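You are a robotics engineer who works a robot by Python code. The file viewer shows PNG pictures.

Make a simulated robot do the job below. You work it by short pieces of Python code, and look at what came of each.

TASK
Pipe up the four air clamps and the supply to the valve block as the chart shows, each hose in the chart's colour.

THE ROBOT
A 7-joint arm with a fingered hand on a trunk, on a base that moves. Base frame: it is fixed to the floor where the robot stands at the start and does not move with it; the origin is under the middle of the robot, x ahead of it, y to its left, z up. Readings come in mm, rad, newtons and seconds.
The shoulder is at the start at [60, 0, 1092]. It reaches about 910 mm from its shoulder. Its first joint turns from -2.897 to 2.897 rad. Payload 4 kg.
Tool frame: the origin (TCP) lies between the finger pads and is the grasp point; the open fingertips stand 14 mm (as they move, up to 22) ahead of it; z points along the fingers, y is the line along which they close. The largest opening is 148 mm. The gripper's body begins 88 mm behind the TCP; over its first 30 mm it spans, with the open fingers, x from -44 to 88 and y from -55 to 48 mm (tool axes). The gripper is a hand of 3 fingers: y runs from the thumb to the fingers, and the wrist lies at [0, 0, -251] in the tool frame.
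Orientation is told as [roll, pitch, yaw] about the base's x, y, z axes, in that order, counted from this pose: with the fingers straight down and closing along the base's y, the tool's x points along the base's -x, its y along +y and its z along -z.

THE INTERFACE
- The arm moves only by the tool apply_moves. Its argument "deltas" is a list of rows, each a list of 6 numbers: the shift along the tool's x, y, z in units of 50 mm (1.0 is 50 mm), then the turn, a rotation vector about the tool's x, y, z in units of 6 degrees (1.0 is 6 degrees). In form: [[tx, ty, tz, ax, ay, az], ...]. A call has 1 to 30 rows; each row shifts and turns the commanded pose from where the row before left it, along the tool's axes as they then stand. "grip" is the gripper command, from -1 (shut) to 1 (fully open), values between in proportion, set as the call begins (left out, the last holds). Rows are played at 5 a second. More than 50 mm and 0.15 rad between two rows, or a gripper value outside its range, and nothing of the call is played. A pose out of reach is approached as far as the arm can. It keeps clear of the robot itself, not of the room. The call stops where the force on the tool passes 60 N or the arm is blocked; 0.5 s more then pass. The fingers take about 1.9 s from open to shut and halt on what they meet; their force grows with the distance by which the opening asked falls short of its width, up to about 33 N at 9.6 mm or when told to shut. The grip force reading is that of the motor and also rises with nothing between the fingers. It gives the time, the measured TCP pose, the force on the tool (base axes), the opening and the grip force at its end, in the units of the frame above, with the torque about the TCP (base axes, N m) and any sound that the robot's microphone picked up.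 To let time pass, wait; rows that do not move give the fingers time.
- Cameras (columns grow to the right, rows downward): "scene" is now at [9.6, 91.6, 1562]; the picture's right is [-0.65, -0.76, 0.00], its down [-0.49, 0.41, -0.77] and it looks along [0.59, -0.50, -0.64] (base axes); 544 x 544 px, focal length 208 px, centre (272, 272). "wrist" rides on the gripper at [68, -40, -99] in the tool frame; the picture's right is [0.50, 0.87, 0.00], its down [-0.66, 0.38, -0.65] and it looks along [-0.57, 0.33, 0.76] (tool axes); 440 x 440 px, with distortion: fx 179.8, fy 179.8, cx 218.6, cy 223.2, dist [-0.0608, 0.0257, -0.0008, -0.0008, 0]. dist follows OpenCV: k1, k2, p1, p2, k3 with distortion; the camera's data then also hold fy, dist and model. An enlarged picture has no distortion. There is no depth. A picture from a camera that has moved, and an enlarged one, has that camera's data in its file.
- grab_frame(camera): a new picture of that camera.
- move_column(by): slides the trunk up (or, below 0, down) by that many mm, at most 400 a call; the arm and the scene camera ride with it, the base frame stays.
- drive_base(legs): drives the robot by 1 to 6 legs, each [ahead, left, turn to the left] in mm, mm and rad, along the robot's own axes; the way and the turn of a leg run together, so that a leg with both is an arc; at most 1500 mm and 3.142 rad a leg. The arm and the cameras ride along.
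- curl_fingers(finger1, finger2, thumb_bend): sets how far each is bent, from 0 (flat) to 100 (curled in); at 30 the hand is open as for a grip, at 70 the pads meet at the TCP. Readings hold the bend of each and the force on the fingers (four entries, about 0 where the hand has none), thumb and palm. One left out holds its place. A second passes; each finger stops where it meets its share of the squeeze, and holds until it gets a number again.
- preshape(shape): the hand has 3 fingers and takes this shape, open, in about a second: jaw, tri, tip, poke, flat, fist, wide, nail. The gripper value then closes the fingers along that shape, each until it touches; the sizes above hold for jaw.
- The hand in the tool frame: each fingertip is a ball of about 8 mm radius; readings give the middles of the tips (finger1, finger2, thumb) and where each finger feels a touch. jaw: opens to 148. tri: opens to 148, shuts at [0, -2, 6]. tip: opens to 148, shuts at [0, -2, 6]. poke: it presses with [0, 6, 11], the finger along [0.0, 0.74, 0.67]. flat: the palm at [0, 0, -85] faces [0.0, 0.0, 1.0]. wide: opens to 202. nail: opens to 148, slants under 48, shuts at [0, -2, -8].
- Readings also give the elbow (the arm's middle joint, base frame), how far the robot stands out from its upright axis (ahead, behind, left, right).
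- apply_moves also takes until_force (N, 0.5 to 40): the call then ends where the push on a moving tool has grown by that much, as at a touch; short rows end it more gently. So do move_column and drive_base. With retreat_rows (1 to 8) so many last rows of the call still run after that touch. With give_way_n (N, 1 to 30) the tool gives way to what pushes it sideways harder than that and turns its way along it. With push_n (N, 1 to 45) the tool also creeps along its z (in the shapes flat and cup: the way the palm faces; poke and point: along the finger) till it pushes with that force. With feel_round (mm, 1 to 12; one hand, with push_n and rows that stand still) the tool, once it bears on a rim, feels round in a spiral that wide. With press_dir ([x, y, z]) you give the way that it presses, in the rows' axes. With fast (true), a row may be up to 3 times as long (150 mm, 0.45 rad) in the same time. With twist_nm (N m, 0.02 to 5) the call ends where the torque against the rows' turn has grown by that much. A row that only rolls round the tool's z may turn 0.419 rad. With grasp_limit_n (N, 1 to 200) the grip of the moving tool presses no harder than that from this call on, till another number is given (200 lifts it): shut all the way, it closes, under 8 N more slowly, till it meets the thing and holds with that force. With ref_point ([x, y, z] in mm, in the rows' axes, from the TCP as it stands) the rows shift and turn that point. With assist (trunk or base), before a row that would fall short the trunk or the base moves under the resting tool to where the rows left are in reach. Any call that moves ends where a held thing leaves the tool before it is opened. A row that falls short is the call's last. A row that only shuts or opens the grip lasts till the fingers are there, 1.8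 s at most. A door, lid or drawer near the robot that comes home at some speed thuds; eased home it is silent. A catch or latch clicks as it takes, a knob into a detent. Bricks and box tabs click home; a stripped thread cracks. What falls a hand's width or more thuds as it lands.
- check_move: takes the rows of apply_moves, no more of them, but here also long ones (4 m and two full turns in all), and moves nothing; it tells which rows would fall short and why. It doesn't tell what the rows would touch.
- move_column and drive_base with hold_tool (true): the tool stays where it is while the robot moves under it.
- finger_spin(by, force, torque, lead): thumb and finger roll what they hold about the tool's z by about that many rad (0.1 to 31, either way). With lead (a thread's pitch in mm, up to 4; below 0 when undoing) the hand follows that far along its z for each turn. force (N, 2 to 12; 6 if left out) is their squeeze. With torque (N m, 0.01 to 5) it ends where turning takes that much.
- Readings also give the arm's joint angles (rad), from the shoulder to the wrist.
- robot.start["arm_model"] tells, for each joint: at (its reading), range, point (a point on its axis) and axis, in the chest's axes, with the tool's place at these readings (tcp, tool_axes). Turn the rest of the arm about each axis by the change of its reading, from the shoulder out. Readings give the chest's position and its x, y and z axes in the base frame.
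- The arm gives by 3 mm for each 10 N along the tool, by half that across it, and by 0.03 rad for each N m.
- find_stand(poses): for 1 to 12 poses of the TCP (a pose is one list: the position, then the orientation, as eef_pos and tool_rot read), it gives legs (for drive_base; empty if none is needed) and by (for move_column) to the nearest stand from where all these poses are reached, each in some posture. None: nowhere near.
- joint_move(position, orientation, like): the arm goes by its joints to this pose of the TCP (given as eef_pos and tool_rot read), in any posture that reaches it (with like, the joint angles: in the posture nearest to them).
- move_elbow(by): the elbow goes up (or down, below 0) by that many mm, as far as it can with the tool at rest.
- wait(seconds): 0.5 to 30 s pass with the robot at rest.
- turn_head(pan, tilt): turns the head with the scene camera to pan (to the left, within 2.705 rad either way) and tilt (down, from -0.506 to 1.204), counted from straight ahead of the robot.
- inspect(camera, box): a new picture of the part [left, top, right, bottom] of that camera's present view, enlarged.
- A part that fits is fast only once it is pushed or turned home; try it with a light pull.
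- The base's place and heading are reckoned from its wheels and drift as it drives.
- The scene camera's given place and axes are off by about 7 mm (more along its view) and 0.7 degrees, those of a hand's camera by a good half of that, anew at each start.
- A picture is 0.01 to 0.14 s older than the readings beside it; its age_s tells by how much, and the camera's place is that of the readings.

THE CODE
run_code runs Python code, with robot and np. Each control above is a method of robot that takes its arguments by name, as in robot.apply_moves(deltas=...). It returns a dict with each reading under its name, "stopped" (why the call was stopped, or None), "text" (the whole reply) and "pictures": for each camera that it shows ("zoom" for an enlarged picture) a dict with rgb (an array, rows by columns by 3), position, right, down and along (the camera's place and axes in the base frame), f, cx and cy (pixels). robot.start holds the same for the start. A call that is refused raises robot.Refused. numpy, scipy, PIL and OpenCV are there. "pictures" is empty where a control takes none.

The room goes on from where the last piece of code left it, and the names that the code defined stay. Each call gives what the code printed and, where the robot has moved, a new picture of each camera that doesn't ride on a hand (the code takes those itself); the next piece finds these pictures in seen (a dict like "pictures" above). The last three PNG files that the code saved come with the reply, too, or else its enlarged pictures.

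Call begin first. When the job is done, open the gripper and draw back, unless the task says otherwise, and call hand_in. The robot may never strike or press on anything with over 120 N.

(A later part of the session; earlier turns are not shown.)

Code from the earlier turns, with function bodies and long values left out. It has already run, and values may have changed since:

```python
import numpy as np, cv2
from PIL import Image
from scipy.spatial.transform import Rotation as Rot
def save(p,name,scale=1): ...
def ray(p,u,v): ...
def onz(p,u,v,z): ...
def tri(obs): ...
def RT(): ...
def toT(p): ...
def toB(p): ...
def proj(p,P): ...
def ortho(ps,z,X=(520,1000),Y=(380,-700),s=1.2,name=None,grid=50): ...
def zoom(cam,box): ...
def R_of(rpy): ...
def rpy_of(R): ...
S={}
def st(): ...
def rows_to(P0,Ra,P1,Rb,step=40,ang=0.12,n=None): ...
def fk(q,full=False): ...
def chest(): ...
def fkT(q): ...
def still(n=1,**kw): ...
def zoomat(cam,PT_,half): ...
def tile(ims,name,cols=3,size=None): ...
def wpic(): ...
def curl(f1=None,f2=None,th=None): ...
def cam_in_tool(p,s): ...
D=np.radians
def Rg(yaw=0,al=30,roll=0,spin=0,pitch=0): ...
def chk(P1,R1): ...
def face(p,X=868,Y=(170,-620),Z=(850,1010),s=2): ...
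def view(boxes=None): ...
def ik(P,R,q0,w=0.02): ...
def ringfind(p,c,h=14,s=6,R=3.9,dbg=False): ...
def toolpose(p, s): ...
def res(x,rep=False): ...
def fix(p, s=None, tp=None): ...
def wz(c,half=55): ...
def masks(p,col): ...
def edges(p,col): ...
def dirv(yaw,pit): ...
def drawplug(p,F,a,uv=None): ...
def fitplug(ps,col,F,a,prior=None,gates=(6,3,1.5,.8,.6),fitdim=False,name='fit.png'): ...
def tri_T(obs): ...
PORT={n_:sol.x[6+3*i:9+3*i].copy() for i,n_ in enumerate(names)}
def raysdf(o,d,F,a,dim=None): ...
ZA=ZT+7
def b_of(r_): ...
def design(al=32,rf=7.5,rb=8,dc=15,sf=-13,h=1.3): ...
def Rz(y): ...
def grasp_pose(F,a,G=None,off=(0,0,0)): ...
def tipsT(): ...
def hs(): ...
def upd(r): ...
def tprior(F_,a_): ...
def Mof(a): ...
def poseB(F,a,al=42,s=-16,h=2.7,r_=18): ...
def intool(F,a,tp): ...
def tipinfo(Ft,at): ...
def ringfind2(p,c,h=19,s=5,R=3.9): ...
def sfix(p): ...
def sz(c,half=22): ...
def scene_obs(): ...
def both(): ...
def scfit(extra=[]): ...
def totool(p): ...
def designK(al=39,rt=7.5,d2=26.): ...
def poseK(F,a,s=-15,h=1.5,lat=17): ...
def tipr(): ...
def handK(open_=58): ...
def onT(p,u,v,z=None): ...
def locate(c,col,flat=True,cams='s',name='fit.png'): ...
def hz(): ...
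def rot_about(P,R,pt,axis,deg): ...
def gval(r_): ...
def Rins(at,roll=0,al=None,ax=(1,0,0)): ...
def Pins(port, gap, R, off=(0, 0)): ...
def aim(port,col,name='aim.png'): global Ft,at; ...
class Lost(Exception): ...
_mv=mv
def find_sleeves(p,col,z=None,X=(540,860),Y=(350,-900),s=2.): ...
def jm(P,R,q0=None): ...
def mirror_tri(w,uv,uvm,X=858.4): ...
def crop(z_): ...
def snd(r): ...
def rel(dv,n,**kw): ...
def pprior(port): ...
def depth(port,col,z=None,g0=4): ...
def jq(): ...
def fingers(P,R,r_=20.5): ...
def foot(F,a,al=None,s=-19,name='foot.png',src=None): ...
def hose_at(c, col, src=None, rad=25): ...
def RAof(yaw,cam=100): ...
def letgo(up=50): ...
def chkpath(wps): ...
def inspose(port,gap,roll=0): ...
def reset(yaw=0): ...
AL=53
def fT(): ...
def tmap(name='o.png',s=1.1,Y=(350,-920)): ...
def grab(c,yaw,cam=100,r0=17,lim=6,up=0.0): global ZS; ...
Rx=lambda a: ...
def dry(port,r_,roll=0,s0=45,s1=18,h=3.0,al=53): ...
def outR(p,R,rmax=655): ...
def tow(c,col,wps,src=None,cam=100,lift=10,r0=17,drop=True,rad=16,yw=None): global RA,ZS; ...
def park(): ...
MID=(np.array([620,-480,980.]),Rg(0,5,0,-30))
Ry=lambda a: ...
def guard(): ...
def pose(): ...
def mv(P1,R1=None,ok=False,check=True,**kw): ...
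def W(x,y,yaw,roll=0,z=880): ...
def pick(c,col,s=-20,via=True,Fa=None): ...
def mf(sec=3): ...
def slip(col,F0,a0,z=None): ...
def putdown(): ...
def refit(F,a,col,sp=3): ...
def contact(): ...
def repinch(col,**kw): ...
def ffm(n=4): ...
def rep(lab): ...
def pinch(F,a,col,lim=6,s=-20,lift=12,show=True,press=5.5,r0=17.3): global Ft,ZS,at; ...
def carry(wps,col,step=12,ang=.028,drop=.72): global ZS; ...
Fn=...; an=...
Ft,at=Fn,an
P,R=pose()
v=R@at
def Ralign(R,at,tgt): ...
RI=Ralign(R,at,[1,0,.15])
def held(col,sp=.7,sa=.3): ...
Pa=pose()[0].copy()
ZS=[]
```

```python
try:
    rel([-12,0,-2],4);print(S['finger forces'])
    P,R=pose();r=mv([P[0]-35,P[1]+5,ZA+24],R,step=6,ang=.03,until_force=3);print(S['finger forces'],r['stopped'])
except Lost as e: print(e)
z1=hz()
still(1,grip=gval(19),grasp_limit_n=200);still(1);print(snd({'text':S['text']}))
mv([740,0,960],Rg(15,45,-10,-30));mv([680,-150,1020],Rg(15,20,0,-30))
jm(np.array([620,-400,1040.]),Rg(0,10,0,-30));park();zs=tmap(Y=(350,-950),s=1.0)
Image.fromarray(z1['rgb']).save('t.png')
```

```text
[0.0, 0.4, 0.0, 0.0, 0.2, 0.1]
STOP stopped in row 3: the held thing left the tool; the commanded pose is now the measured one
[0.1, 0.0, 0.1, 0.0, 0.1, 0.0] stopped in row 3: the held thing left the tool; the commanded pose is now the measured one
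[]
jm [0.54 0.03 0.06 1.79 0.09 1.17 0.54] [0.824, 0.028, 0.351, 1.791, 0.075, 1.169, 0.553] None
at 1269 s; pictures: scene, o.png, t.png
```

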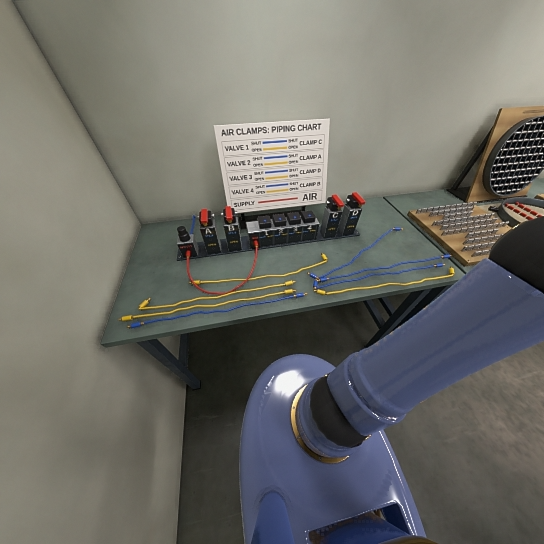

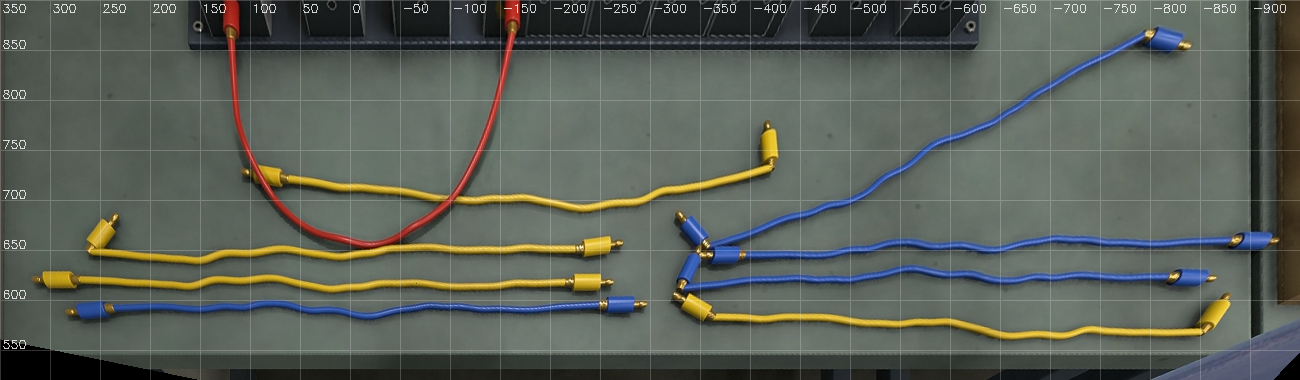

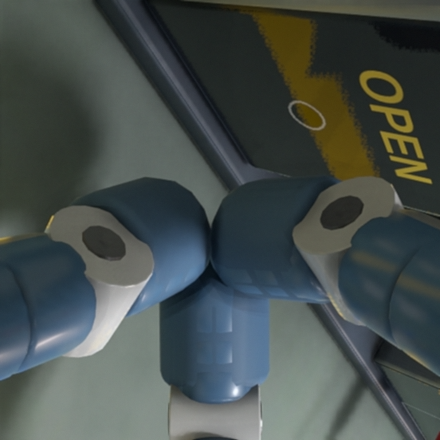

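```python
mv(*MID)
tow((727,-394),'y',[(725,-450,0,24),(712,-560,-5,24),(705,-660,-5,10)],src=zs,rad=12,lift=14,r0=16.5)
park();zs=tmap(Y=(350,-950),s=1.0)
```

```text
hose [ 725.2 -394. ] 108.5
STOP stopped in row 7: the force on the tool changed by as much as was asked; the commanded pose now lies on the row's line, as far along as the tool got
down [1.9 1.5 1.7] None [-0.5  0.8  1.4]
bend [69.0, 69.0, 70.0] ff [0.1, 0.1, 0.1, 0.1, 0.1, 0.0] gf 5.7 tips [[6.9, 3.1, 8.2], [-6.9, 3.4, 7.4], [0.4, -3.1, 5.3]] touch None
[ 0.8 -1.9  4.2] [1.9 1.9 3.9]
(725, -450, 0, 24) [-0.2 -0.1  0. ] 6.3 None
(712, -560, -5, 24) [0.5 0.1 0.2] 5.7 None
(705, -660, -5, 10) [ 0.8 -0.   0.6] 5.9 None
at 1292 s; pictures: scene, t.png, o.png
```

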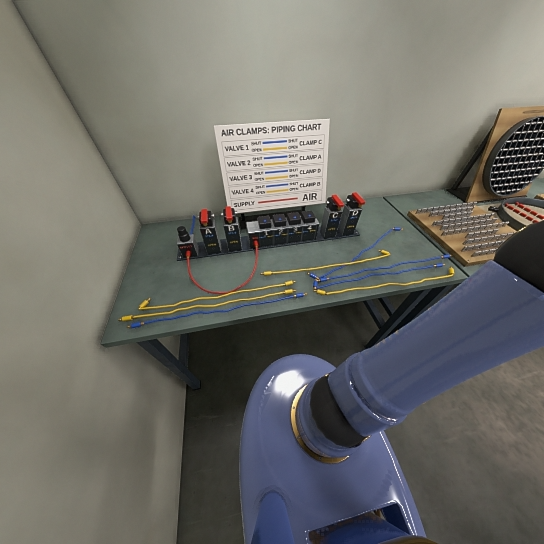

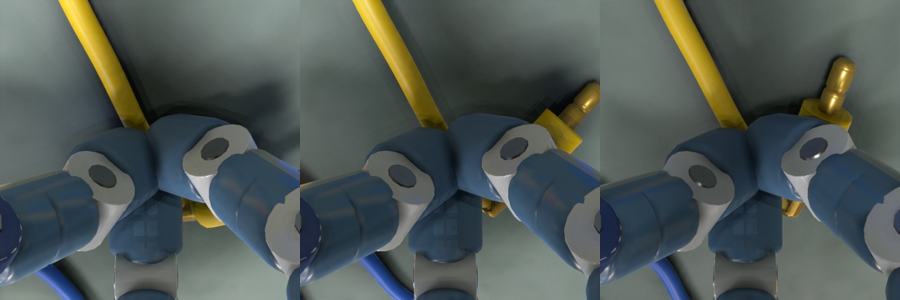

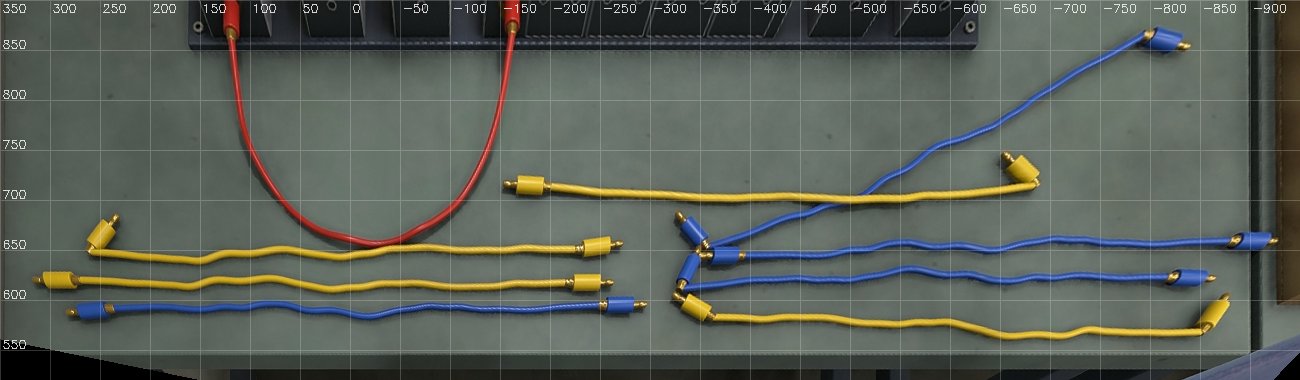

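```python
def pinch(F,a,col,lim=6,s=-21,lift=12,show=True,press=3.,r0=17.3):
    global Ft,at,ZS
    still(1,grip=gval(20.5),grasp_limit_n=200)
    P_,R_=poseB(F,a,AL,s=s,h=2,r_=17.3)
    if np.linalg.norm(pose()[0]-P_-[0,0,14])>10: mv(P_+[0,0,22],R_)
    mv(P_+[0,0,13],R_)
    F,a,z=refit(F,a,col);ZS=[z]
    P_,R_=poseB(F,a,AL,s=s,h=2,r_=17.3);R_=Rot.from_rotvec(a*D(1.5)).as_matrix()@R_
    still(1,grip=gval(r0));mv(P_+[0,0,9],R_,step=3,until_force=4)
    e=P_-pose()[0];e[2]=0
    if np.linalg.norm(e)>1.0: rel(e*.6,1)
    r=rel([0,0,-14],7,until_force=2.0);dz=(pose()[0]-P_).round(1);t=S.get('touch')
    if not r['stopped'] or dz[2]>3.2: ZS.append(hz());tile([z_['rgb'] for z_ in ZS],'t.png',2,440);raise Lost('no table touch where expected %s %s'%(dz,t))
    for i in range(5):
        if S['finger forces'][1]+S['finger forces'][4]>press or fT()[2]>press+2: break
        rel([0,0,-.6],1);still(1)
    print('down',dz,'press',(pose()[0]-P_).round(1),S['finger forces'],S.get('touch'));ZS.append(hz())
    still(1,grip=gval(14),grasp_limit_n=3);still(1);print('closed',S['finger forces'],S['grasp_force'],((tipsT()-F)@Mof(a)).round(1).tolist());ZS.append(hz());Pg,Rgr=ZS[-1]['tp']
    Ft,at=intool(F,a,(Pg,Rgr))
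    rel([0,0,lift+1],4);still(1);print('lifted',S['finger forces'],S['grasp_force']);ZS.append(hz())
    if S['finger forces'][1]>.5:
        still(1,grip=gval(12),grasp_limit_n=lim);still(2);hs();ZS.append(hz())
    if show:tile([z_['rgb'][120:400,60:340] for z_ in ZS],'t.png',5,270)
    if S['finger forces'][1]<.5: raise Lost('not lifted')
def pick(c,col,s=-21,via=True,Fa=None,**kw):
    F,a=Fa if Fa is not None else locate(c,col,name=None)
    if Fa is None: F=F+[1.2,0,0]
    P_,R_=poseB(F,a,AL,s=s,h=2,r_=17.3)
    still(1,grip=gval(20.5),grasp_limit_n=200)
    if via: mv(*MID)
    mv(P_+[0,0,75],R_)
    pinch(F,a,col,s=s,**kw);print(Ft.round(1),at.round(3),S['joint angles'])
    return F,a
F,a=pick([714,-170],'y')
```

```text
plug [ 712.8 -166.3  846.7] yaw 86.5 pitch 0.0 [201] 0.097
refit [-0.8  0.1 -0.1] [ 0.062  0.998 -0.001] [160] 0.138
down [ 0.2  0.9 -0.3] press [-0.   0.3 -0.1] [0.1, 1.8, 0.0, 0.0, 2.7, 0.1] [None, [-21.9, 7.8, 11.3], [-4.5, -19.4, 15.7]]
closed [0.0, 2.6, 0.1, 0.0, 3.3, 0.0] 3.2 [[-10.7, -0.3, 18.1], [-20.9, -13.4, 3.2], [-21.1, 12.4, 2.5]]
lifted [0.1, 2.4, 0.2, 0.0, 2.4, 0.0] 3.4
bend [69.0, 66.0, 66.0] ff [0.0, 2.6, 0.1, 0.1, 2.5, 0.1] gf 2.2 tips [[10.3, 5.4, 4.6], [-11.8, 8.3, 5.3], [0.0, -14.7, 5.8]] touch [None, [-9.9, 2.6, 5.4], [-3.9, -9.8, 6.7]]
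[ 3.3  1.  24.1] [0.524 0.295 0.799] [0.876, 0.805, 0.747, 1.756, 0.466, 1.005, -0.997]
at 1310 s; pictures: scene, t.png
```

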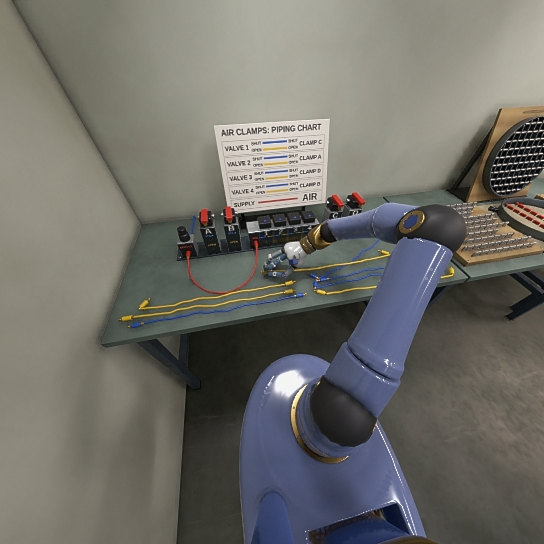

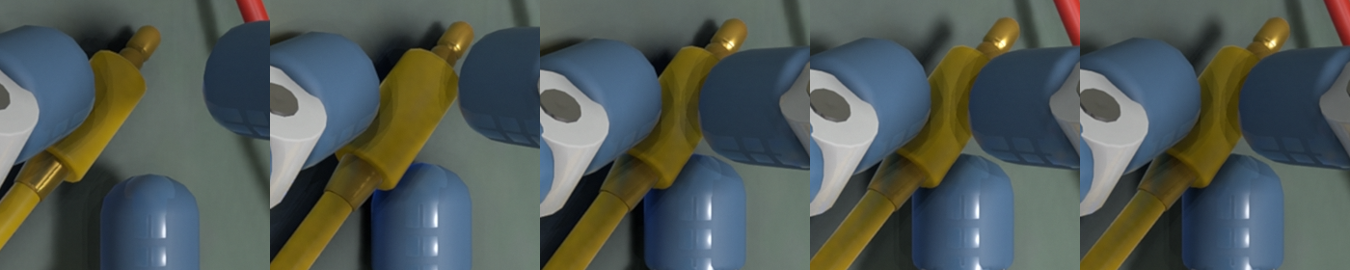

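```python
r=rel([0,0,-16],8,until_force=3);still(1);print(fT(),S['finger forces'],S['grasp_force'])
still(1,grip=gval(10),grasp_limit_n=7);still(2);hs()
still(1,grip=-1,grasp_limit_n=8);still(2);hs();print(S['text'][-400:])
rel([0,0,12],4);still(1);hs()
```

```text
[-0.8  1.2  1.2] [0.0, 3.4, 0.1, 0.0, 4.8, 0.0] 3.2
bend [69.0, 66.0, 66.0] ff [0.0, 3.3, 0.0, 0.1, 4.3, 0.0] gf 3.4 tips [[10.1, 6.4, 4.3], [-11.8, 8.3, 5.3], [0.0, -15.4, 6.1]] touch [None, [-10.1, 2.6, 6.4], [-4.8, -11.0, 8.7]]
bend [70.0, 66.0, 66.0] ff [0.0, 3.8, 0.1, 0.0, 3.8, 0.0] gf 3.3 tips [[9.5, 5.3, 4.0], [-11.8, 8.3, 5.3], [0.2, -14.4, 5.3]] touch [None, [-10.4, 3.9, 5.5], [-4.2, -10.0, 6.3]]
38, 1.759, 0.461, 0.984, -1.012]
elbow: [243.7, -555.3, 1205.4]
joints allow a turn about the tool's z of: [4.363, -3.142]
trunk travel left (down, up): [-431.0, 159.0]
robot x, y, heading: [84.8, -288.8, -0.402]
stands out: [573.0, 315.0, 324.0, 297.0]
chest position: [85.4, -286.8, 995.1]
chest axes: [[0.9216, -0.3881, 0.0], [0.3881, 0.9216, 0.0], [0.0, 0.0, 1.0]]
head pan, tilt: [-0.201, 0.852]
bend [70.0, 66.0, 66.0] ff [0.1, 3.5, 0.0, 0.0, 3.2, 0.1] gf 3.7 tips [[9.5, 5.3, 4.0], [-13.8, 8.0, 6.1], [0.2, -14.4, 5.3]] touch [None, [-10.3, 1.7, 6.7], [-4.5, -10.2, 6.4]]
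at 1316 s; pictures: scene
```

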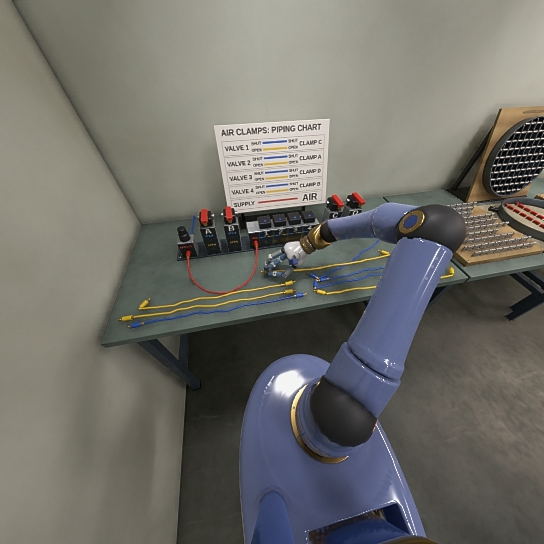

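```python
def pinch(F,a,col,lim=6,s=-21,lift=12,show=True,r0=17.6,r1=15.7):
    global Ft,at,ZS
    still(1,grip=gval(20.5),grasp_limit_n=200)
    P_,R_=poseB(F,a,AL,s=s,h=2,r_=17.3)
    if np.linalg.norm(pose()[0]-P_-[0,0,14])>10: mv(P_+[0,0,22],R_)
    mv(P_+[0,0,13],R_)
    F,a,z=refit(F,a,col);ZS=[z]
    P_,R_=poseB(F,a,AL,s=s,h=2,r_=17.3);R_=Rot.from_rotvec(a*D(1.5)).as_matrix()@R_
    still(1,grip=gval(r0));mv(P_+[0,0,9],R_,step=3,until_force=4)
    e=P_-pose()[0];e[2]=0
    if np.linalg.norm(e)>1.0: rel(e*.6,1)
    r=rel([0,0,P_[2]+2.5-pose()[0][2]],4,until_force=2.0)
    still(1,grip=gval(r1),grasp_limit_n=3);still(1);print('narrow',(pose()[0]-P_).round(1),S['finger forces'],S.get('touch'))
    for i in range(14):
        rel([0,0,-.5],1);still(1)
        if max(S['finger forces'][1],S['finger forces'][4])>.9 and fT()[2]>.5 or fT()[2]>3: break
    dz=(pose()[0]-P_).round(1);print('down',dz,S['finger forces'],S.get('touch'),fT())
    if dz[2]>2.5: ZS.append(hz());tile([z_['rgb'] for z_ in ZS],'t.png',2,440);raise Lost('no table touch where expected')
    for i in range(6):
        rel([0,0,.3],1);still(1)
        if max(S['finger forces'][1],S['finger forces'][4])<.3: break
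    print('eased',i,(pose()[0]-P_).round(1),S['finger forces'],S.get('touch'));ZS.append(hz())
    still(1,grip=gval(13.7),grasp_limit_n=3);still(1);print('closed',S['finger forces'],S['grasp_force'],((tipsT()-F)@Mof(a)).round(1).tolist());ZS.append(hz());Pg,Rgr=ZS[-1]['tp']
    Ft,at=intool(F,a,(Pg,Rgr))
    rel([0,0,lift+1],4);still(1);print('lifted',S['finger forces'],S['grasp_force']);ZS.append(hz())
    if S['finger forces'][1]>.5:
        still(1,grip=gval(12),grasp_limit_n=lim);still(2);hs();ZS.append(hz())
    if show:tile([z_['rgb'][120:400,60:340] for z_ in ZS],'t.png',5,270)
    if S['finger forces'][1]<.5: raise Lost('not lifted')
repinch('y');print(Ft,at)
```

```text
STOP stopped in row 6: the force on the tool changed by as much as was asked; the commanded pose now lies on the row's line, as far along as the tool got
refit [ 1.4 -1.  -0. ] [ 0.049  0.999 -0.001] [163] 0.131
narrow [0.9 0.2 2.5] [0.1, 0.6, 0.0, 0.1, 0.7, 0.0] [None, [-11.3, -0.2, 7.2], [-4.6, -10.6, 7.1]]
down [-0.7 -1.6  2.7] [0.0, 1.8, 0.0, 0.0, 2.0, 0.1] [None, [-9.1, 1.2, 7.4], [-5.1, -11.0, 7.3]] [-0.5 -0.6  1.2]
Traceback (most recent call last):
  File "code147", line 30, in <module>
    repinch('y');print(Ft,at)
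    ~~~~~~~^^^^^
  File "code137", line 4, in repinch
    pinch(Fg,ag,col,**kw)
    ~~~~~^^^^^^^^^^^^^^^^
  File "code147", line 18, in pinch
    if dz[2]>2.5: ZS.append(hz());tile([z_['rgb'] for z_ in ZS],'t.png',2,440);raise Lost('no table touch where expected')
                                                                               ^^^^^^^^^^^^^^^^^^^^^^^^^^^^^^^^^^^^^^^^^^^
Lost: no table touch where expected
at 1330 s; pictures: scene, t.png
```

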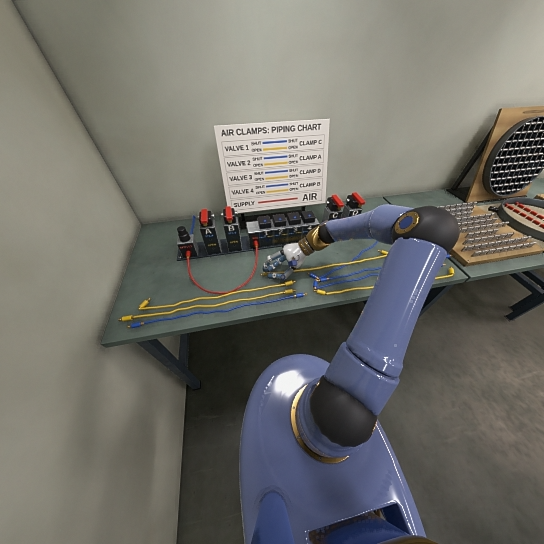

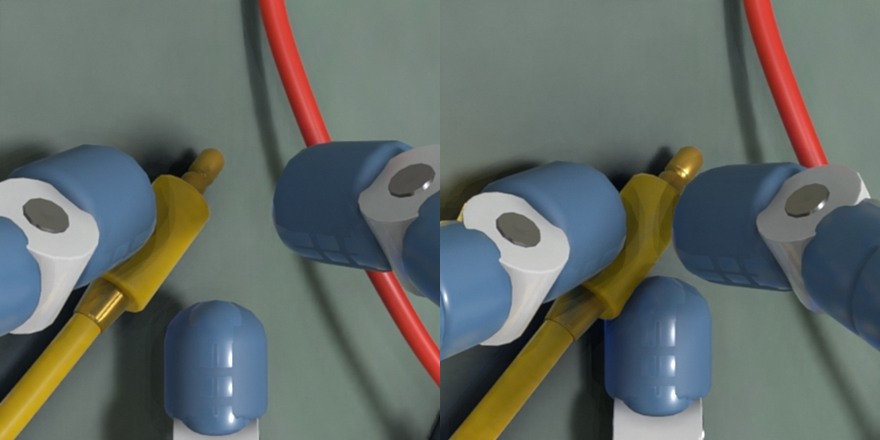

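```python
def pinch(F,a,col,lim=6,s=-21,lift=12,show=True,r0=17.5):
    global Ft,at,ZS
    still(1,grip=gval(20.5),grasp_limit_n=200)
    P_,R_=poseB(F,a,AL,s=s,h=2,r_=17.3)
    if np.linalg.norm(pose()[0]-P_-[0,0,14])>14: mv(P_+[0,0,22],R_)
    mv(P_+[0,0,13],R_)
    F,a,z=refit(F,a,col);ZS=[z]
    P_,R_=poseB(F,a,AL,s=s,h=2,r_=17.3);R_=Rot.from_rotvec(a*D(1.5)).as_matrix()@R_
    still(1,grip=gval(r0));mv(P_+[0,0,9],R_,step=3,until_force=4)
    e=P_-pose()[0];e[2]=0
    if np.linalg.norm(e)>1.0: rel(e*.6,1)
    r=rel([0,0,-14],7,until_force=2.0);dz=(pose()[0]-P_).round(1);t=S.get('touch')
    if not r['stopped'] or dz[2]>3.2: ZS.append(hz());tile([z_['rgb'] for z_ in ZS],'t.png',2,440);raise Lost('no table touch where expected %s %s'%(dz,t))
    print('down',dz,S['finger forces'],t)
    for i in range(8):
        if max(S['finger forces'][1],S['finger forces'][4])<.35: break
        rel([0,0,.3],1);still(1)
    print('eased',i,(pose()[0]-P_).round(1),S['finger forces'],S.get('touch'));ZS.append(hz())
    still(1,grip=gval(14),grasp_limit_n=3);still(1);print('closed',S['finger forces'],S['grasp_force'],((tipsT()-F)@Mof(a)).round(1).tolist());ZS.append(hz());Pg,Rgr=ZS[-1]['tp']
    Ft,at=intool(F,a,(Pg,Rgr))
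    rel([0,0,lift+1],4);still(1);print('lifted',S['finger forces'],S['grasp_force']);ZS.append(hz())
    if S['finger forces'][1]>.5:
        still(1,grip=gval(12),grasp_limit_n=lim);still(2);hs();ZS.append(hz())
    if show:tile([z_['rgb'][120:400,60:340] for z_ in ZS],'t.png',5,270)
    if S['finger forces'][1]<.5: raise Lost('not lifted')
pinch(F,a,'y');print(Ft,at)
```

```text
refit [-2.4  1.3 -0.1] [ 0.046  0.999 -0.001] [166] 0.136
down [ 0.5  0.8 -0.5] [0.1, 0.2, 0.0, 0.1, 0.3, 0.1] [None, None, [-4.4, -17.5, 14.7]]
eased 0 [ 0.5  0.8 -0.5] [0.1, 0.2, 0.0, 0.1, 0.3, 0.1] [None, None, [-4.4, -17.5, 14.7]]
closed [0.0, 2.1, 0.0, 0.0, 2.1, 0.0] 3.1 [[-9.7, -1.5, 18.6], [-19.3, -12.7, 3.2], [-20.1, 13.1, 2.4]]
lifted [0.1, 2.2, 0.1, 0.0, 2.1, 0.0] 3.3
bend [72.0, 67.0, 66.0] ff [0.4, 4.8, 0.1, 0.0, 4.9, 0.0] gf 6.6 tips [[4.9, 3.8, 2.1], [-12.7, 8.3, 6.5], [0.6, -13.7, 6.0]] touch [[1.1, 1.2, 9.4], [-9.8, 2.2, 7.7], [-4.4, -9.9, 6.3]]
[ 1.816  1.026 23.216] [0.521 0.299 0.8  ]
at 1340 s; pictures: scene, t.png
```

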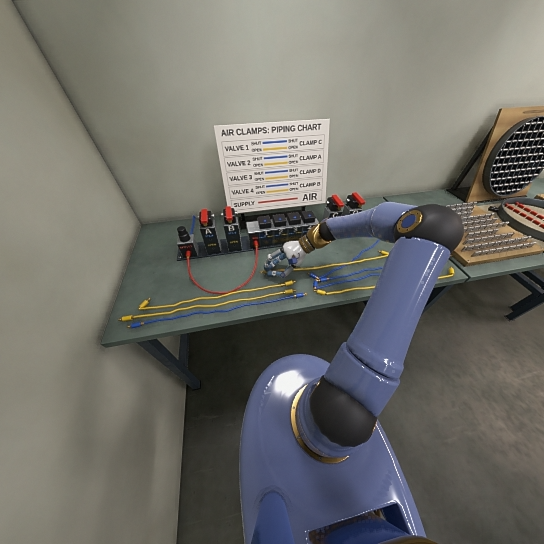

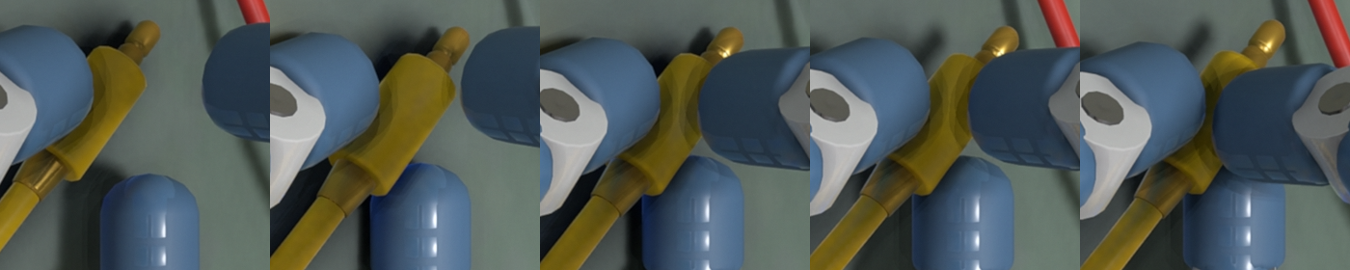

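```python
wps=[W(712,-150,87,0,884),W(700,-30,85,0,888),W(715,30,70,0,884),W(762,25,45,0,880),W(797,15,20,0,880),W(815,12.4,0,0,879)]
print(chkpath(wps))
carry(wps,'y')
```

```text
every row is in reach
[ 710. -171.  895.] 5.35 0.4 [72.0, 67.0, 66.0] [0.874, 0.745, 0.782, 1.777, 0.494, 1.009, -0.984]
[695. -49. 902.] 5.2 0.2 [72.0, 67.0, 66.0] [0.728, 0.682, 0.885, 1.936, 0.634, 0.738, -0.911]
[709.  11. 894.] 5.65 0.0 [72.0, 67.0, 66.0] [0.696, 0.703, 1.044, 2.087, 0.89, 0.286, -0.915]
[747.  13. 893.] 4.65 0.0 [72.0, 67.0, 66.0] [0.754, 0.953, 1.353, 2.168, 0.967, -0.4, -0.801]
STOP stopped in row 4: the held thing left the tool; the commanded pose is now the measured one
Traceback (most recent call last):
  File "code149", line 3, in <module>
    carry(wps,'y')
    ~~~~~^^^^^^^^^
  File "code138", line 29, in carry
    mv(P1,R1,step=step,ang=ang);f1=ffm(1);print(pose()[0].round(0),f1,S['finger forces'][0],S['bend'],S['joint angles']);ZS.append(hz())
    ~~^^^^^^^^^^^^^^^^^^^^^^^^^
  File "code121", line 9, in mv
    if r['stopped'] and not own and (not ok or 'force' in r['stopped']): raise Lost(r['stopped'])
                                                                         ^^^^^^^^^^^^^^^^^^^^^^^^
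Lost: stopped in row 4: the held thing left the tool; the commanded pose is now the measured one
at 1353 s; pictures: scene, t.png
```

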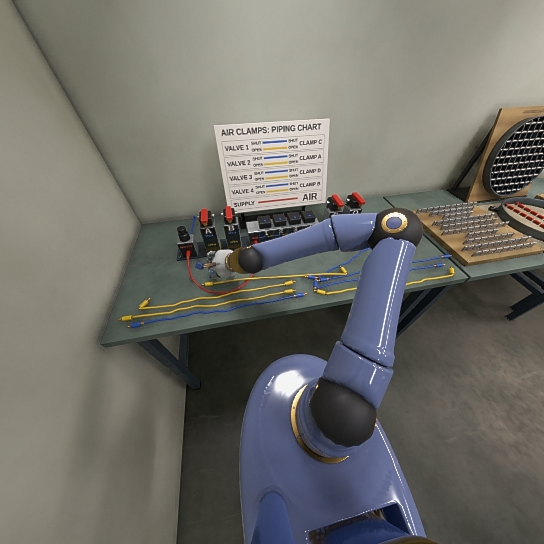

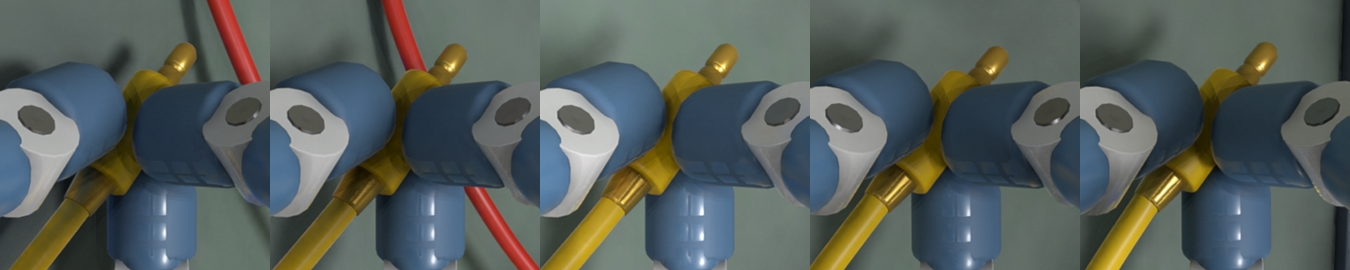

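```python
def unwind():
    still(1,grip=gval(19),grasp_limit_n=200);P,R=pose()
    if P[2]<940: mv([min(P[0]-15,760),P[1],955])
    mv([680,np.clip(P[1],-400,-150),1020],Rg(15 if P[1]>-300 else -15,20,0,-30))
    q=np.array(S['joint angles'])
    if q[5]<0.3 or abs(q[2])>.9 or abs(q[4])>1: jm(np.array([620,-400,1040.]),Rg(0,10,0,-30))
w=wpic()
unwind();park();zs=tmap(Y=(350,-950),s=1.0);Image.fromarray(w['rgb']).resize((660,660)).save('t.png')
```

```text
jm [0.54 0.03 0.06 1.79 0.09 1.17 0.54] [0.752, 0.028, 0.276, 1.789, 0.077, 1.173, 0.548] None
at 1363 s; pictures: scene, o.png, t.png
```

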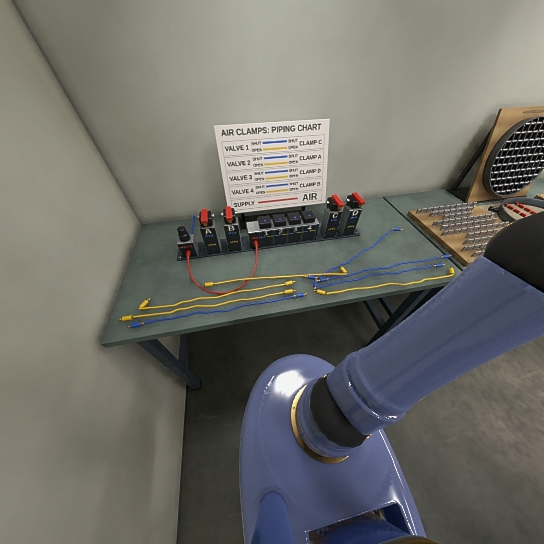

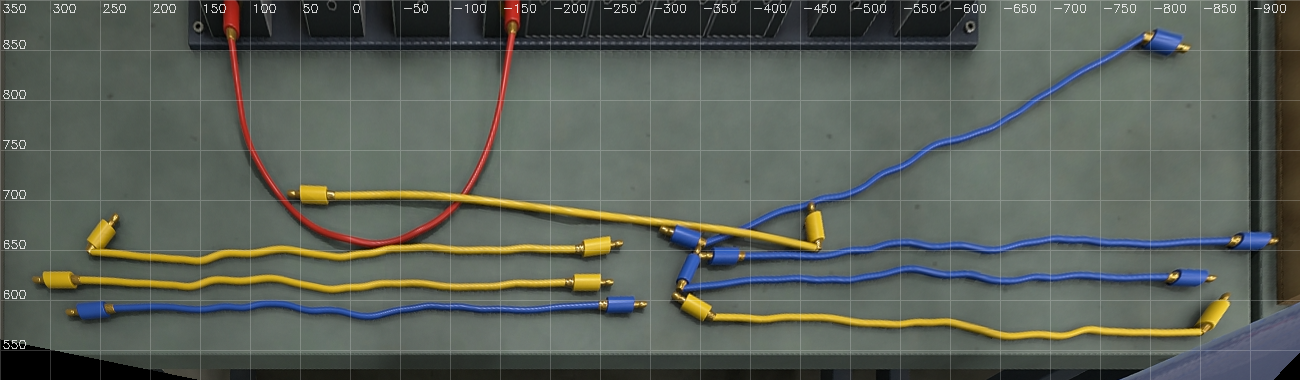

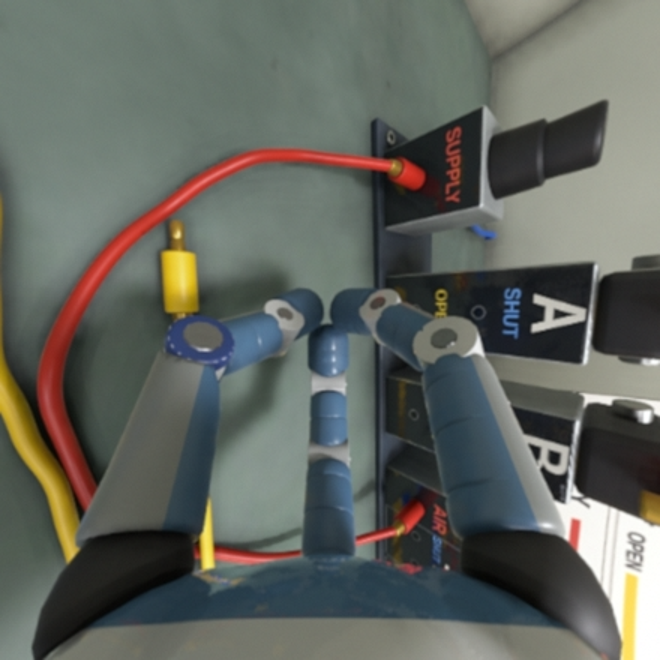

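```python
F,a=pick([705,46],'y',show=False)
Pq,Rq=[x.copy() for x in pose()];sw=Pq+Rq@(Ft-34*at);print(sw)
ims=[]
def snap(lab):
    f_=ffm(2);z=hz();w=wz(sw+[0,-45,0],75)
    o=ortho([w],sw[2]-2,(sw[0]-70,sw[0]+50),(sw[1]+50,sw[1]-130),1.6,grid=0)
    cv2.line(o,(80,80),(288,80),(255,255,255),1)
    ims.append(np.vstack([cv2.resize(np.ascontiguousarray(z['rgb'][90:410,40:360]),(o.shape[1],o.shape[1])),o]));print(lab,f_,S['finger forces'][0],S['bend'],S['joint angles'])
snap(0)
try:
    for k in (15,30,42,54):
        Q=Rot.from_euler('z',D(-k)).as_matrix()
        _mv(sw+Q@(Pq-sw),Q@Rq,step=12,ang=.028);snap(k)
        if S['finger forces'][1]<2: break
finally: Image.fromarray(np.hstack(ims)).save('t.png')
```

```text
plug [703.1  48.3 846.7] yaw 87.4 pitch -0.0 [211] 0.101
refit [0.6 1.8 0. ] [ 0.041  0.999 -0.002] [164] 0.111
down [-0.2 -0.2 -0.3] [0.1, 0.3, 0.0, 0.1, 0.6, 0.0] [None, None, [-4.8, -19.5, 15.4]]
eased 1 [0.2 0.2 0.5] [0.1, 0.1, 0.0, 0.0, 0.0, 0.1] None
closed [0.1, 2.2, 0.0, 0.2, 2.3, 0.0] 3.1 [[-10.7, 0.3, 19.5], [-20.2, -12.1, 4.5], [-20.1, 13.1, 3.8]]
lifted [0.0, 2.2, 0.0, 0.1, 2.3, 0.0] 2.8
bend [72.0, 67.0, 66.0] ff [0.1, 4.9, 0.0, 0.0, 5.1, 0.0] gf 6.5 tips [[6.3, 3.8, 1.8], [-10.3, 8.0, 5.6], [0.2, -14.2, 5.3]] touch [None, [-9.9, 2.5, 7.2], [-3.6, -9.4, 6.4]]
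[ 1.5  0.6 24.6] [0.522 0.301 0.798] [0.417, 0.733, 0.724, 1.854, 0.761, 0.681, -0.941]
[703.534  16.628 860.616]
0 5.03 0.0 [72.0, 67.0, 66.0] [0.417, 0.733, 0.724, 1.854, 0.761, 0.681, -0.941]
15 5.58 0.0 [72.0, 67.0, 66.0] [0.541, 0.7, 0.883, 2.044, 1.021, 0.367, -1.033]
30 5.12 0.0 [72.0, 67.0, 66.0] [0.778, 1.012, 1.328, 2.176, 1.169, -0.236, -1.176]
42 2.6 0.0 [70.0, 67.0, 66.0] [0.768, 1.169, 1.468, 2.269, 0.911, -0.63, -0.845]
STOP stopped in row 5: the held thing left the tool; the commanded pose is now the measured one
54 0.05 0.0 [68.0, 68.0, 68.0] [0.747, 1.194, 1.485, 2.292, 0.869, -0.738, -0.761]
at 1392 s; pictures: scene, t.png
```

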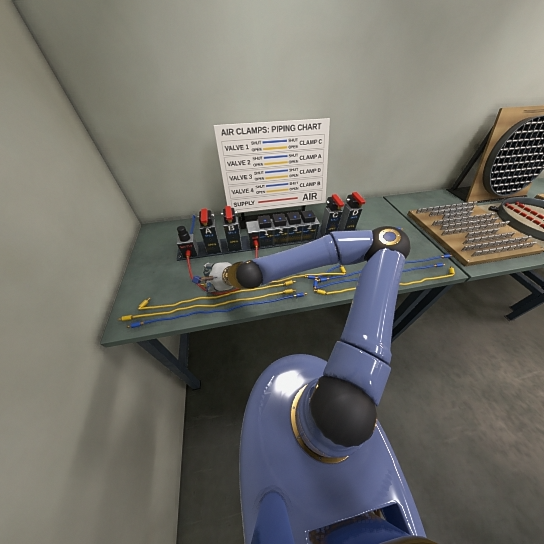

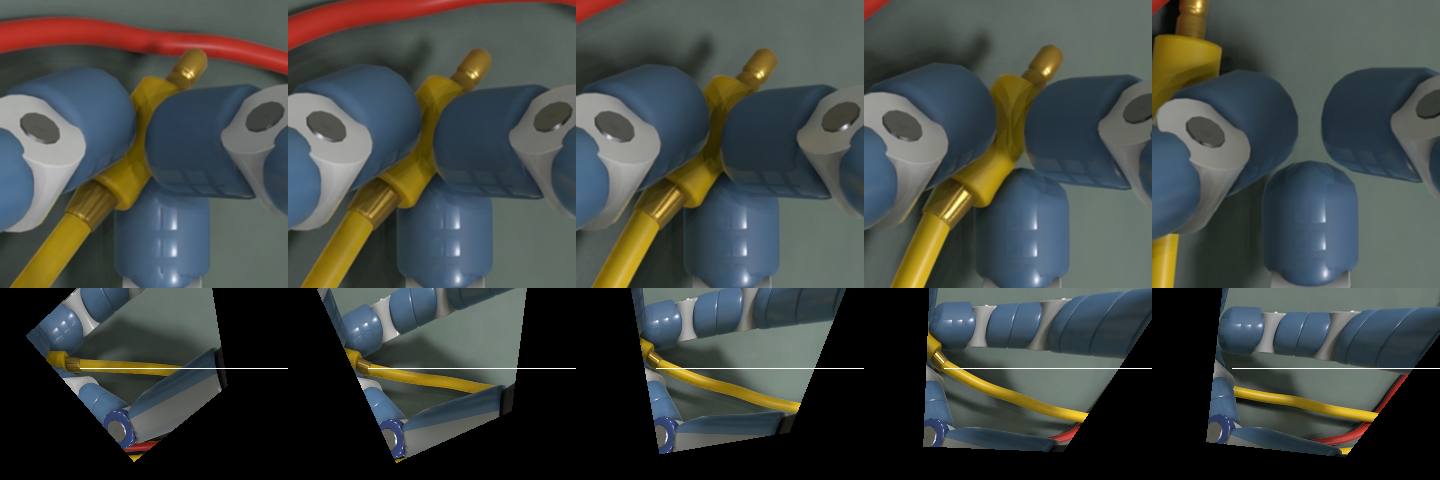

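```python
still(1,grip=gval(20.5),grasp_limit_n=200)
Ms=[]
for i in range(16): still(1);Ms.append(S['moment'])
Ms=np.array(Ms);print(Ms.mean(0),Ms.std(0))
still(8);print(S['moment'],S.get('mean force'),S['text'][:500])
r=robot.wait(seconds=3);print(r['text'][:400])
unwind();park();zs=tmap(Y=(350,-950),s=1.0)
```

```text
[0.004 0.002 0.001] [0.018 0.021 0.018]
[0.0, -0.02, 0.02] [-0.05, -0.09, 0.13] time: 1399.1
eef_pos: [666.5, -253.0, 873.5]
tool_rot: [0.558, 0.781, -2.071]
force: [0.0, 0.1, 0.9]
mean force: [-0.05, -0.09, 0.13]
moment: [0.0, -0.02, 0.02]
gripper_width: 26.2
grasp_force: 0.0
shape: jaw
bend: [63.0, 63.0, 63.0]
finger forces: [0.0, 0.0, 0.0, 0.1, 0.3, 0.1]
fingertips: [[17.7, 10.3, 5.6], [-18.6, 10.3, 6.6], [-0.4, -19.8, 5.8]]
joint angles: [0.747, 1.194, 1.485, 2.292, 0.869, -0.738, -0.761]
elbow: [304.8, -579.7, 1112.4]
joints allow a turn about the tool's z of: [4.363, 
time: 1402.1
eef_pos: [666.5, -253.0, 873.5]
tool_rot: [0.558, 0.781, -2.071]
force: [-0.4, -0.3, 1.1]
mean force: [0.02, -0.07, 0.12]
moment: [-0.03, 0.01, 0.03]
gripper_width: 26.2
grasp_force: 0.0
shape: jaw
bend: [63.0, 63.0, 63.0]
finger forces: [0.1, 0.1, 0.0, 0.1, 0.2, 0.0]
fingertips: [[17.7, 10.3, 5.6], [-18.6, 10.3, 6.6], [-0.4, -19.8, 5.8]]
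joint angles: [0.747, 1.194, 1.485, 2.292, 0.8
jm [0.54 0.03 0.06 1.79 0.08 1.17 0.54] [0.81, 0.03, 0.335, 1.785, 0.079, 1.176, 0.55] None
at 1414 s; pictures: scene, o.png
```

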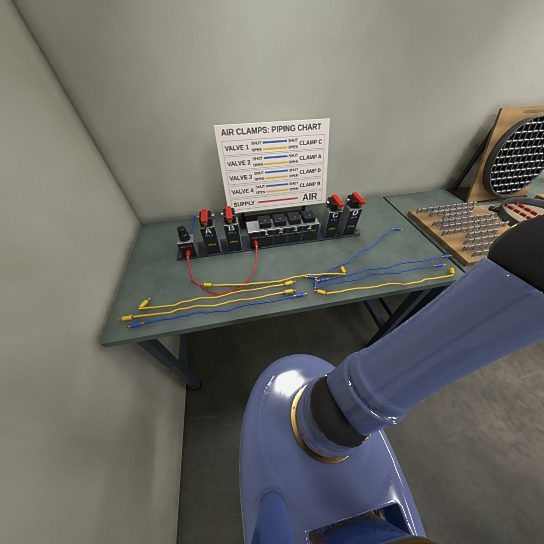

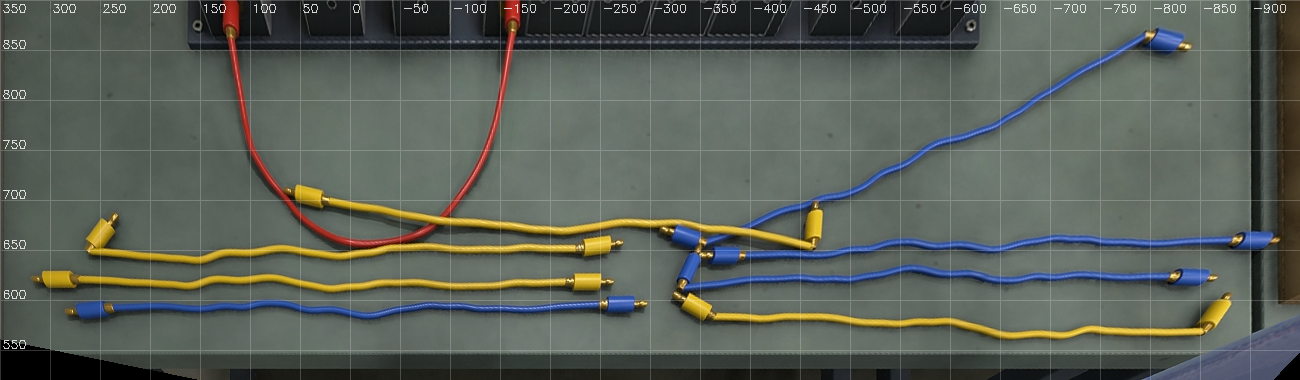

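```python
def mom(n=12):
    M=[];F_=[];ff=[]
    for i in range(n): still(1);M.append(S['moment']);F_.append(S['force']);ff.append((S['finger forces'][1]+S['finger forces'][4])/2)
    M=RT().T@np.mean(M,0)*1000;F_=RT().T@np.mean(F_,0);R=pose()[1];a_=R@at;l_=np.cross([0,0,1],a_);l_/=np.linalg.norm(l_)
    return dict(Mz=round(M[2]),Mp=round(-M@l_),F=F_.round(1).tolist(),ff=round(float(np.mean(ff)),1))
def pinch(F,a,col,lim=6,s=-21,lift=12,show=True,r0=17.3):
    global Ft,at,ZS
    still(1,grip=gval(20.5),grasp_limit_n=200)
    P_,R_=poseB(F,a,AL,s=s,h=2,r_=17.3)
    if np.linalg.norm(pose()[0]-P_-[0,0,14])>14: mv(P_+[0,0,22],R_)
    mv(P_+[0,0,13],R_)
    F,a,z=refit(F,a,col);ZS=[z]
    P_,R_=poseB(F,a,AL,s=s,h=2,r_=17.3);R_=Rot.from_rotvec(a*D(1.5)).as_matrix()@R_
    still(1,grip=gval(r0));mv(P_+[0,0,9],R_,step=3,until_force=4)
    e=P_-pose()[0];e[2]=0
    if np.linalg.norm(e)>1.0: rel(e*.6,1)
    r=rel([0,0,-14],7,until_force=2.0);dz=(pose()[0]-P_).round(1);t=S.get('touch')
    if not r['stopped'] or dz[2]>3.2: ZS.append(hz());tile([z_['rgb'] for z_ in ZS],'t.png',2,440);raise Lost('no table touch where expected %s %s'%(dz,t))
    for i in range(8):
        m_=max(S['finger forces'][1],S['finger forces'][4])
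        if .35<m_<1.6: break
        rel([0,0,.2 if m_>1 else -.25],1);still(1)
    print('down',dz,'eased',i,(pose()[0]-P_).round(1),S['finger forces'],S.get('touch'));ZS.append(hz())
    still(1,grip=gval(14),grasp_limit_n=3);still(1);print('closed',S['finger forces'],S['grasp_force'],((tipsT()-F)@Mof(a)).round(1).tolist());ZS.append(hz());Pg,Rgr=ZS[-1]['tp']
    Ft,at=intool(F,a,(Pg,Rgr))
    rel([0,0,lift+1],4);still(1);ZS.append(hz())
    if S['finger forces'][1]>.5:
        still(1,grip=gval(12),grasp_limit_n=lim);still(2);print('held',S['finger forces'],S['bend']);ZS.append(hz())
    if show:tile([z_['rgb'][120:400,60:340] for z_ in ZS],'t.png',5,270)
    if S['finger forces'][1]<.5: raise Lost('not lifted')
def go(x,y,yaw,z=878,roll=0,n=12):
    P1,R1=W(x,y,yaw,roll,z);mv(P1,R1,step=10,ang=.035);m=mom(n);ZS.append(hz());print((x,y,yaw),m,S['joint angles'][5]);return m
def shots(): tile([z_['rgb'][90:440,0:350] for z_ in ZS],'t.png',min(5,len(ZS)),270)
F,a=pick([704,50],'y',show=False);ZS=[hz()];print(mom())
try:
    go(704,52,80,870);go(735,25,68,875);go(765,-10,52)
finally: shots()
```

```text
plug [704.1  52.6 846.7] yaw 76.3 pitch -0.0 [192] 0.103
refit [-0.4  0.3  0. ] [ 0.229  0.974 -0.001] [149] 0.112
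down [-0.5  0.9 -0.2] eased 0 [-0.5  0.9 -0.2] [0.0, 0.6, 0.0, 0.1, 1.4, 0.0] [None, [-18.8, 7.0, 10.1], [-5.3, -16.5, 14.4]]
closed [0.0, 2.3, 0.1, 0.0, 2.2, 0.1] 3.4 [[-10.3, 1.1, 18.9], [-19.3, -12.3, 3.8], [-19.1, 13.4, 2.5]]
held [0.0, 2.3, 0.0, 0.0, 2.2, 0.0] [69.0, 67.0, 66.0]
[ 1.8  1.7 23.3] [0.52  0.299 0.8  ] [0.496, 0.693, 0.829, 2.012, 0.979, 0.449, -1.031]
{'Mz': -5, 'Mp': 2, 'F': [-0.0, -0.0, -0.2], 'ff': 2.3}
(704, 52, 80) {'Mz': 3, 'Mp': 0, 'F': [0.1, 0.1, -0.3], 'ff': 2.3} 0.517
(735, 25, 68) {'Mz': 7, 'Mp': -6, 'F': [-0.1, 0.1, -0.2], 'ff': 2.3} 0.36
(765, -10, 52) {'Mz': -3, 'Mp': 5, 'F': [-0.2, 0.2, -0.1], 'ff': 2.3} -0.176
at 1449 s; pictures: scene, t.png
```

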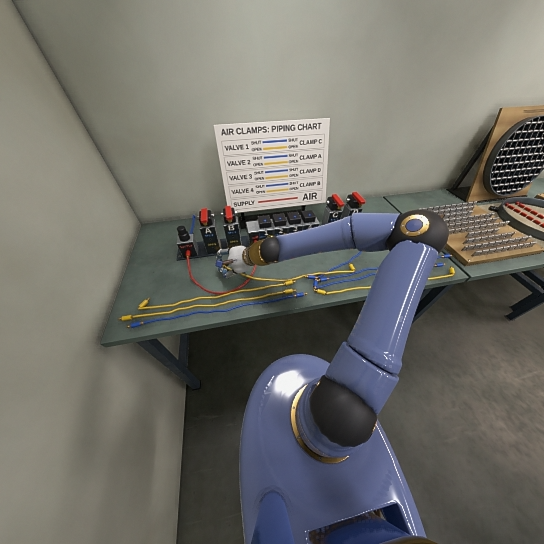

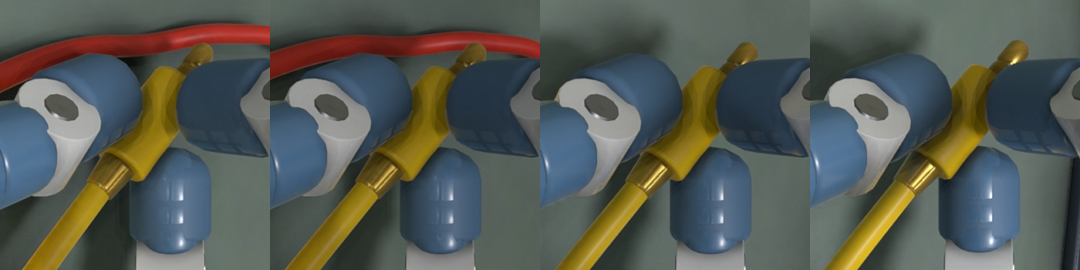

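```python
ZS=[]
try:
    for w_ in [(790,-45,36),(808,-72,22),(815,-90,10),(815,-73,0)]:
        m=go(*w_)
        if abs(m['Mz'])>22 or m['ff']<1.8: break
finally: shots()
```

```text
(790, -45, 36) {'Mz': -2, 'Mp': 5, 'F': [-0.0, 0.1, -0.2], 'ff': 2.5} -0.569
(808, -72, 22) {'Mz': -5, 'Mp': 3, 'F': [0.2, 0.1, -0.3], 'ff': 2.6} -0.841
(815, -90, 10) {'Mz': -5, 'Mp': -3, 'F': [0.2, 0.1, -0.1], 'ff': 2.5} -1.042
(815, -73, 0) {'Mz': 19, 'Mp': 2, 'F': [0.1, -0.2, -0.1], 'ff': 2.3} -1.26
at 1471 s; pictures: scene, t.png
```

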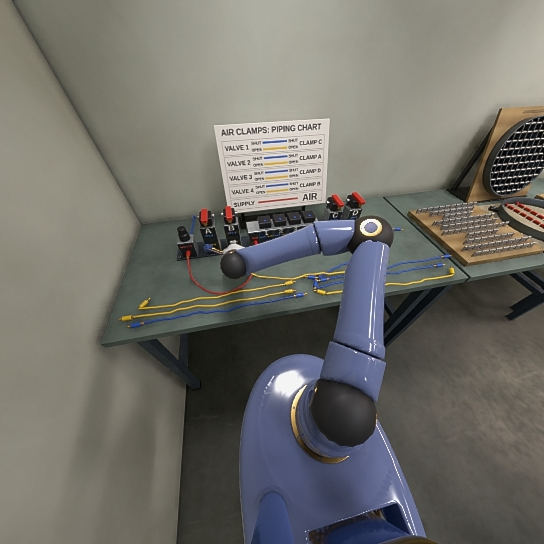

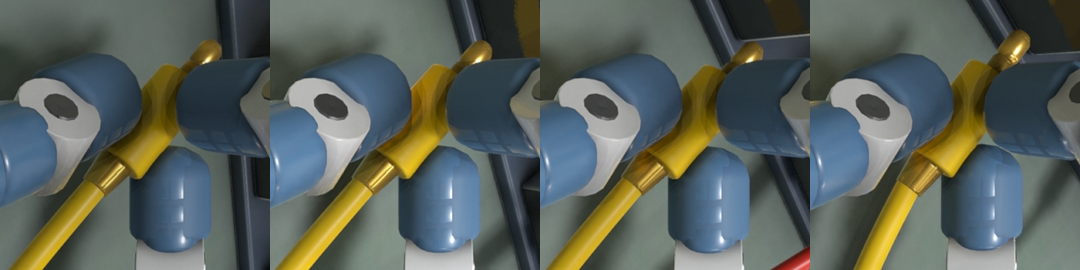

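```python
w,Fn,an,inf=held('y');Ft,at=Fn,an;im0=inf['ims'][0]
P,R=pose();RI=Ralign(R,at,[1,0,0]);print(RI[:,2])
mv(Pins('BO',16,RI),RI,step=5,ang=.025);print(mom(8))
mv(Pins('BO',6,RI),RI,step=4,ang=.025);print(mom(8))
tip,f=aim('BO','y')
```

```text
held: tip moved [-0.4  5.   8. ] axis [0.961 0.149 0.233] [159] 0.105
[ 0.627 -0.105 -0.772]
STOP stopped in row 12: the held thing left the tool; the commanded pose is now the measured one
Traceback (most recent call last):
  File "code155", line 3, in <module>
    mv(Pins('BO',16,RI),RI,step=5,ang=.025);print(mom(8))
    ~~^^^^^^^^^^^^^^^^^^^^^^^^^^^^^^^^^^^^^
  File "code121", line 9, in mv
    if r['stopped'] and not own and (not ok or 'force' in r['stopped']): raise Lost(r['stopped'])
                                                                         ^^^^^^^^^^^^^^^^^^^^^^^^
Lost: stopped in row 12: the held thing left the tool; the commanded pose is now the measured one
at 1473 s; pictures: scene, 2424_zoom.png
```

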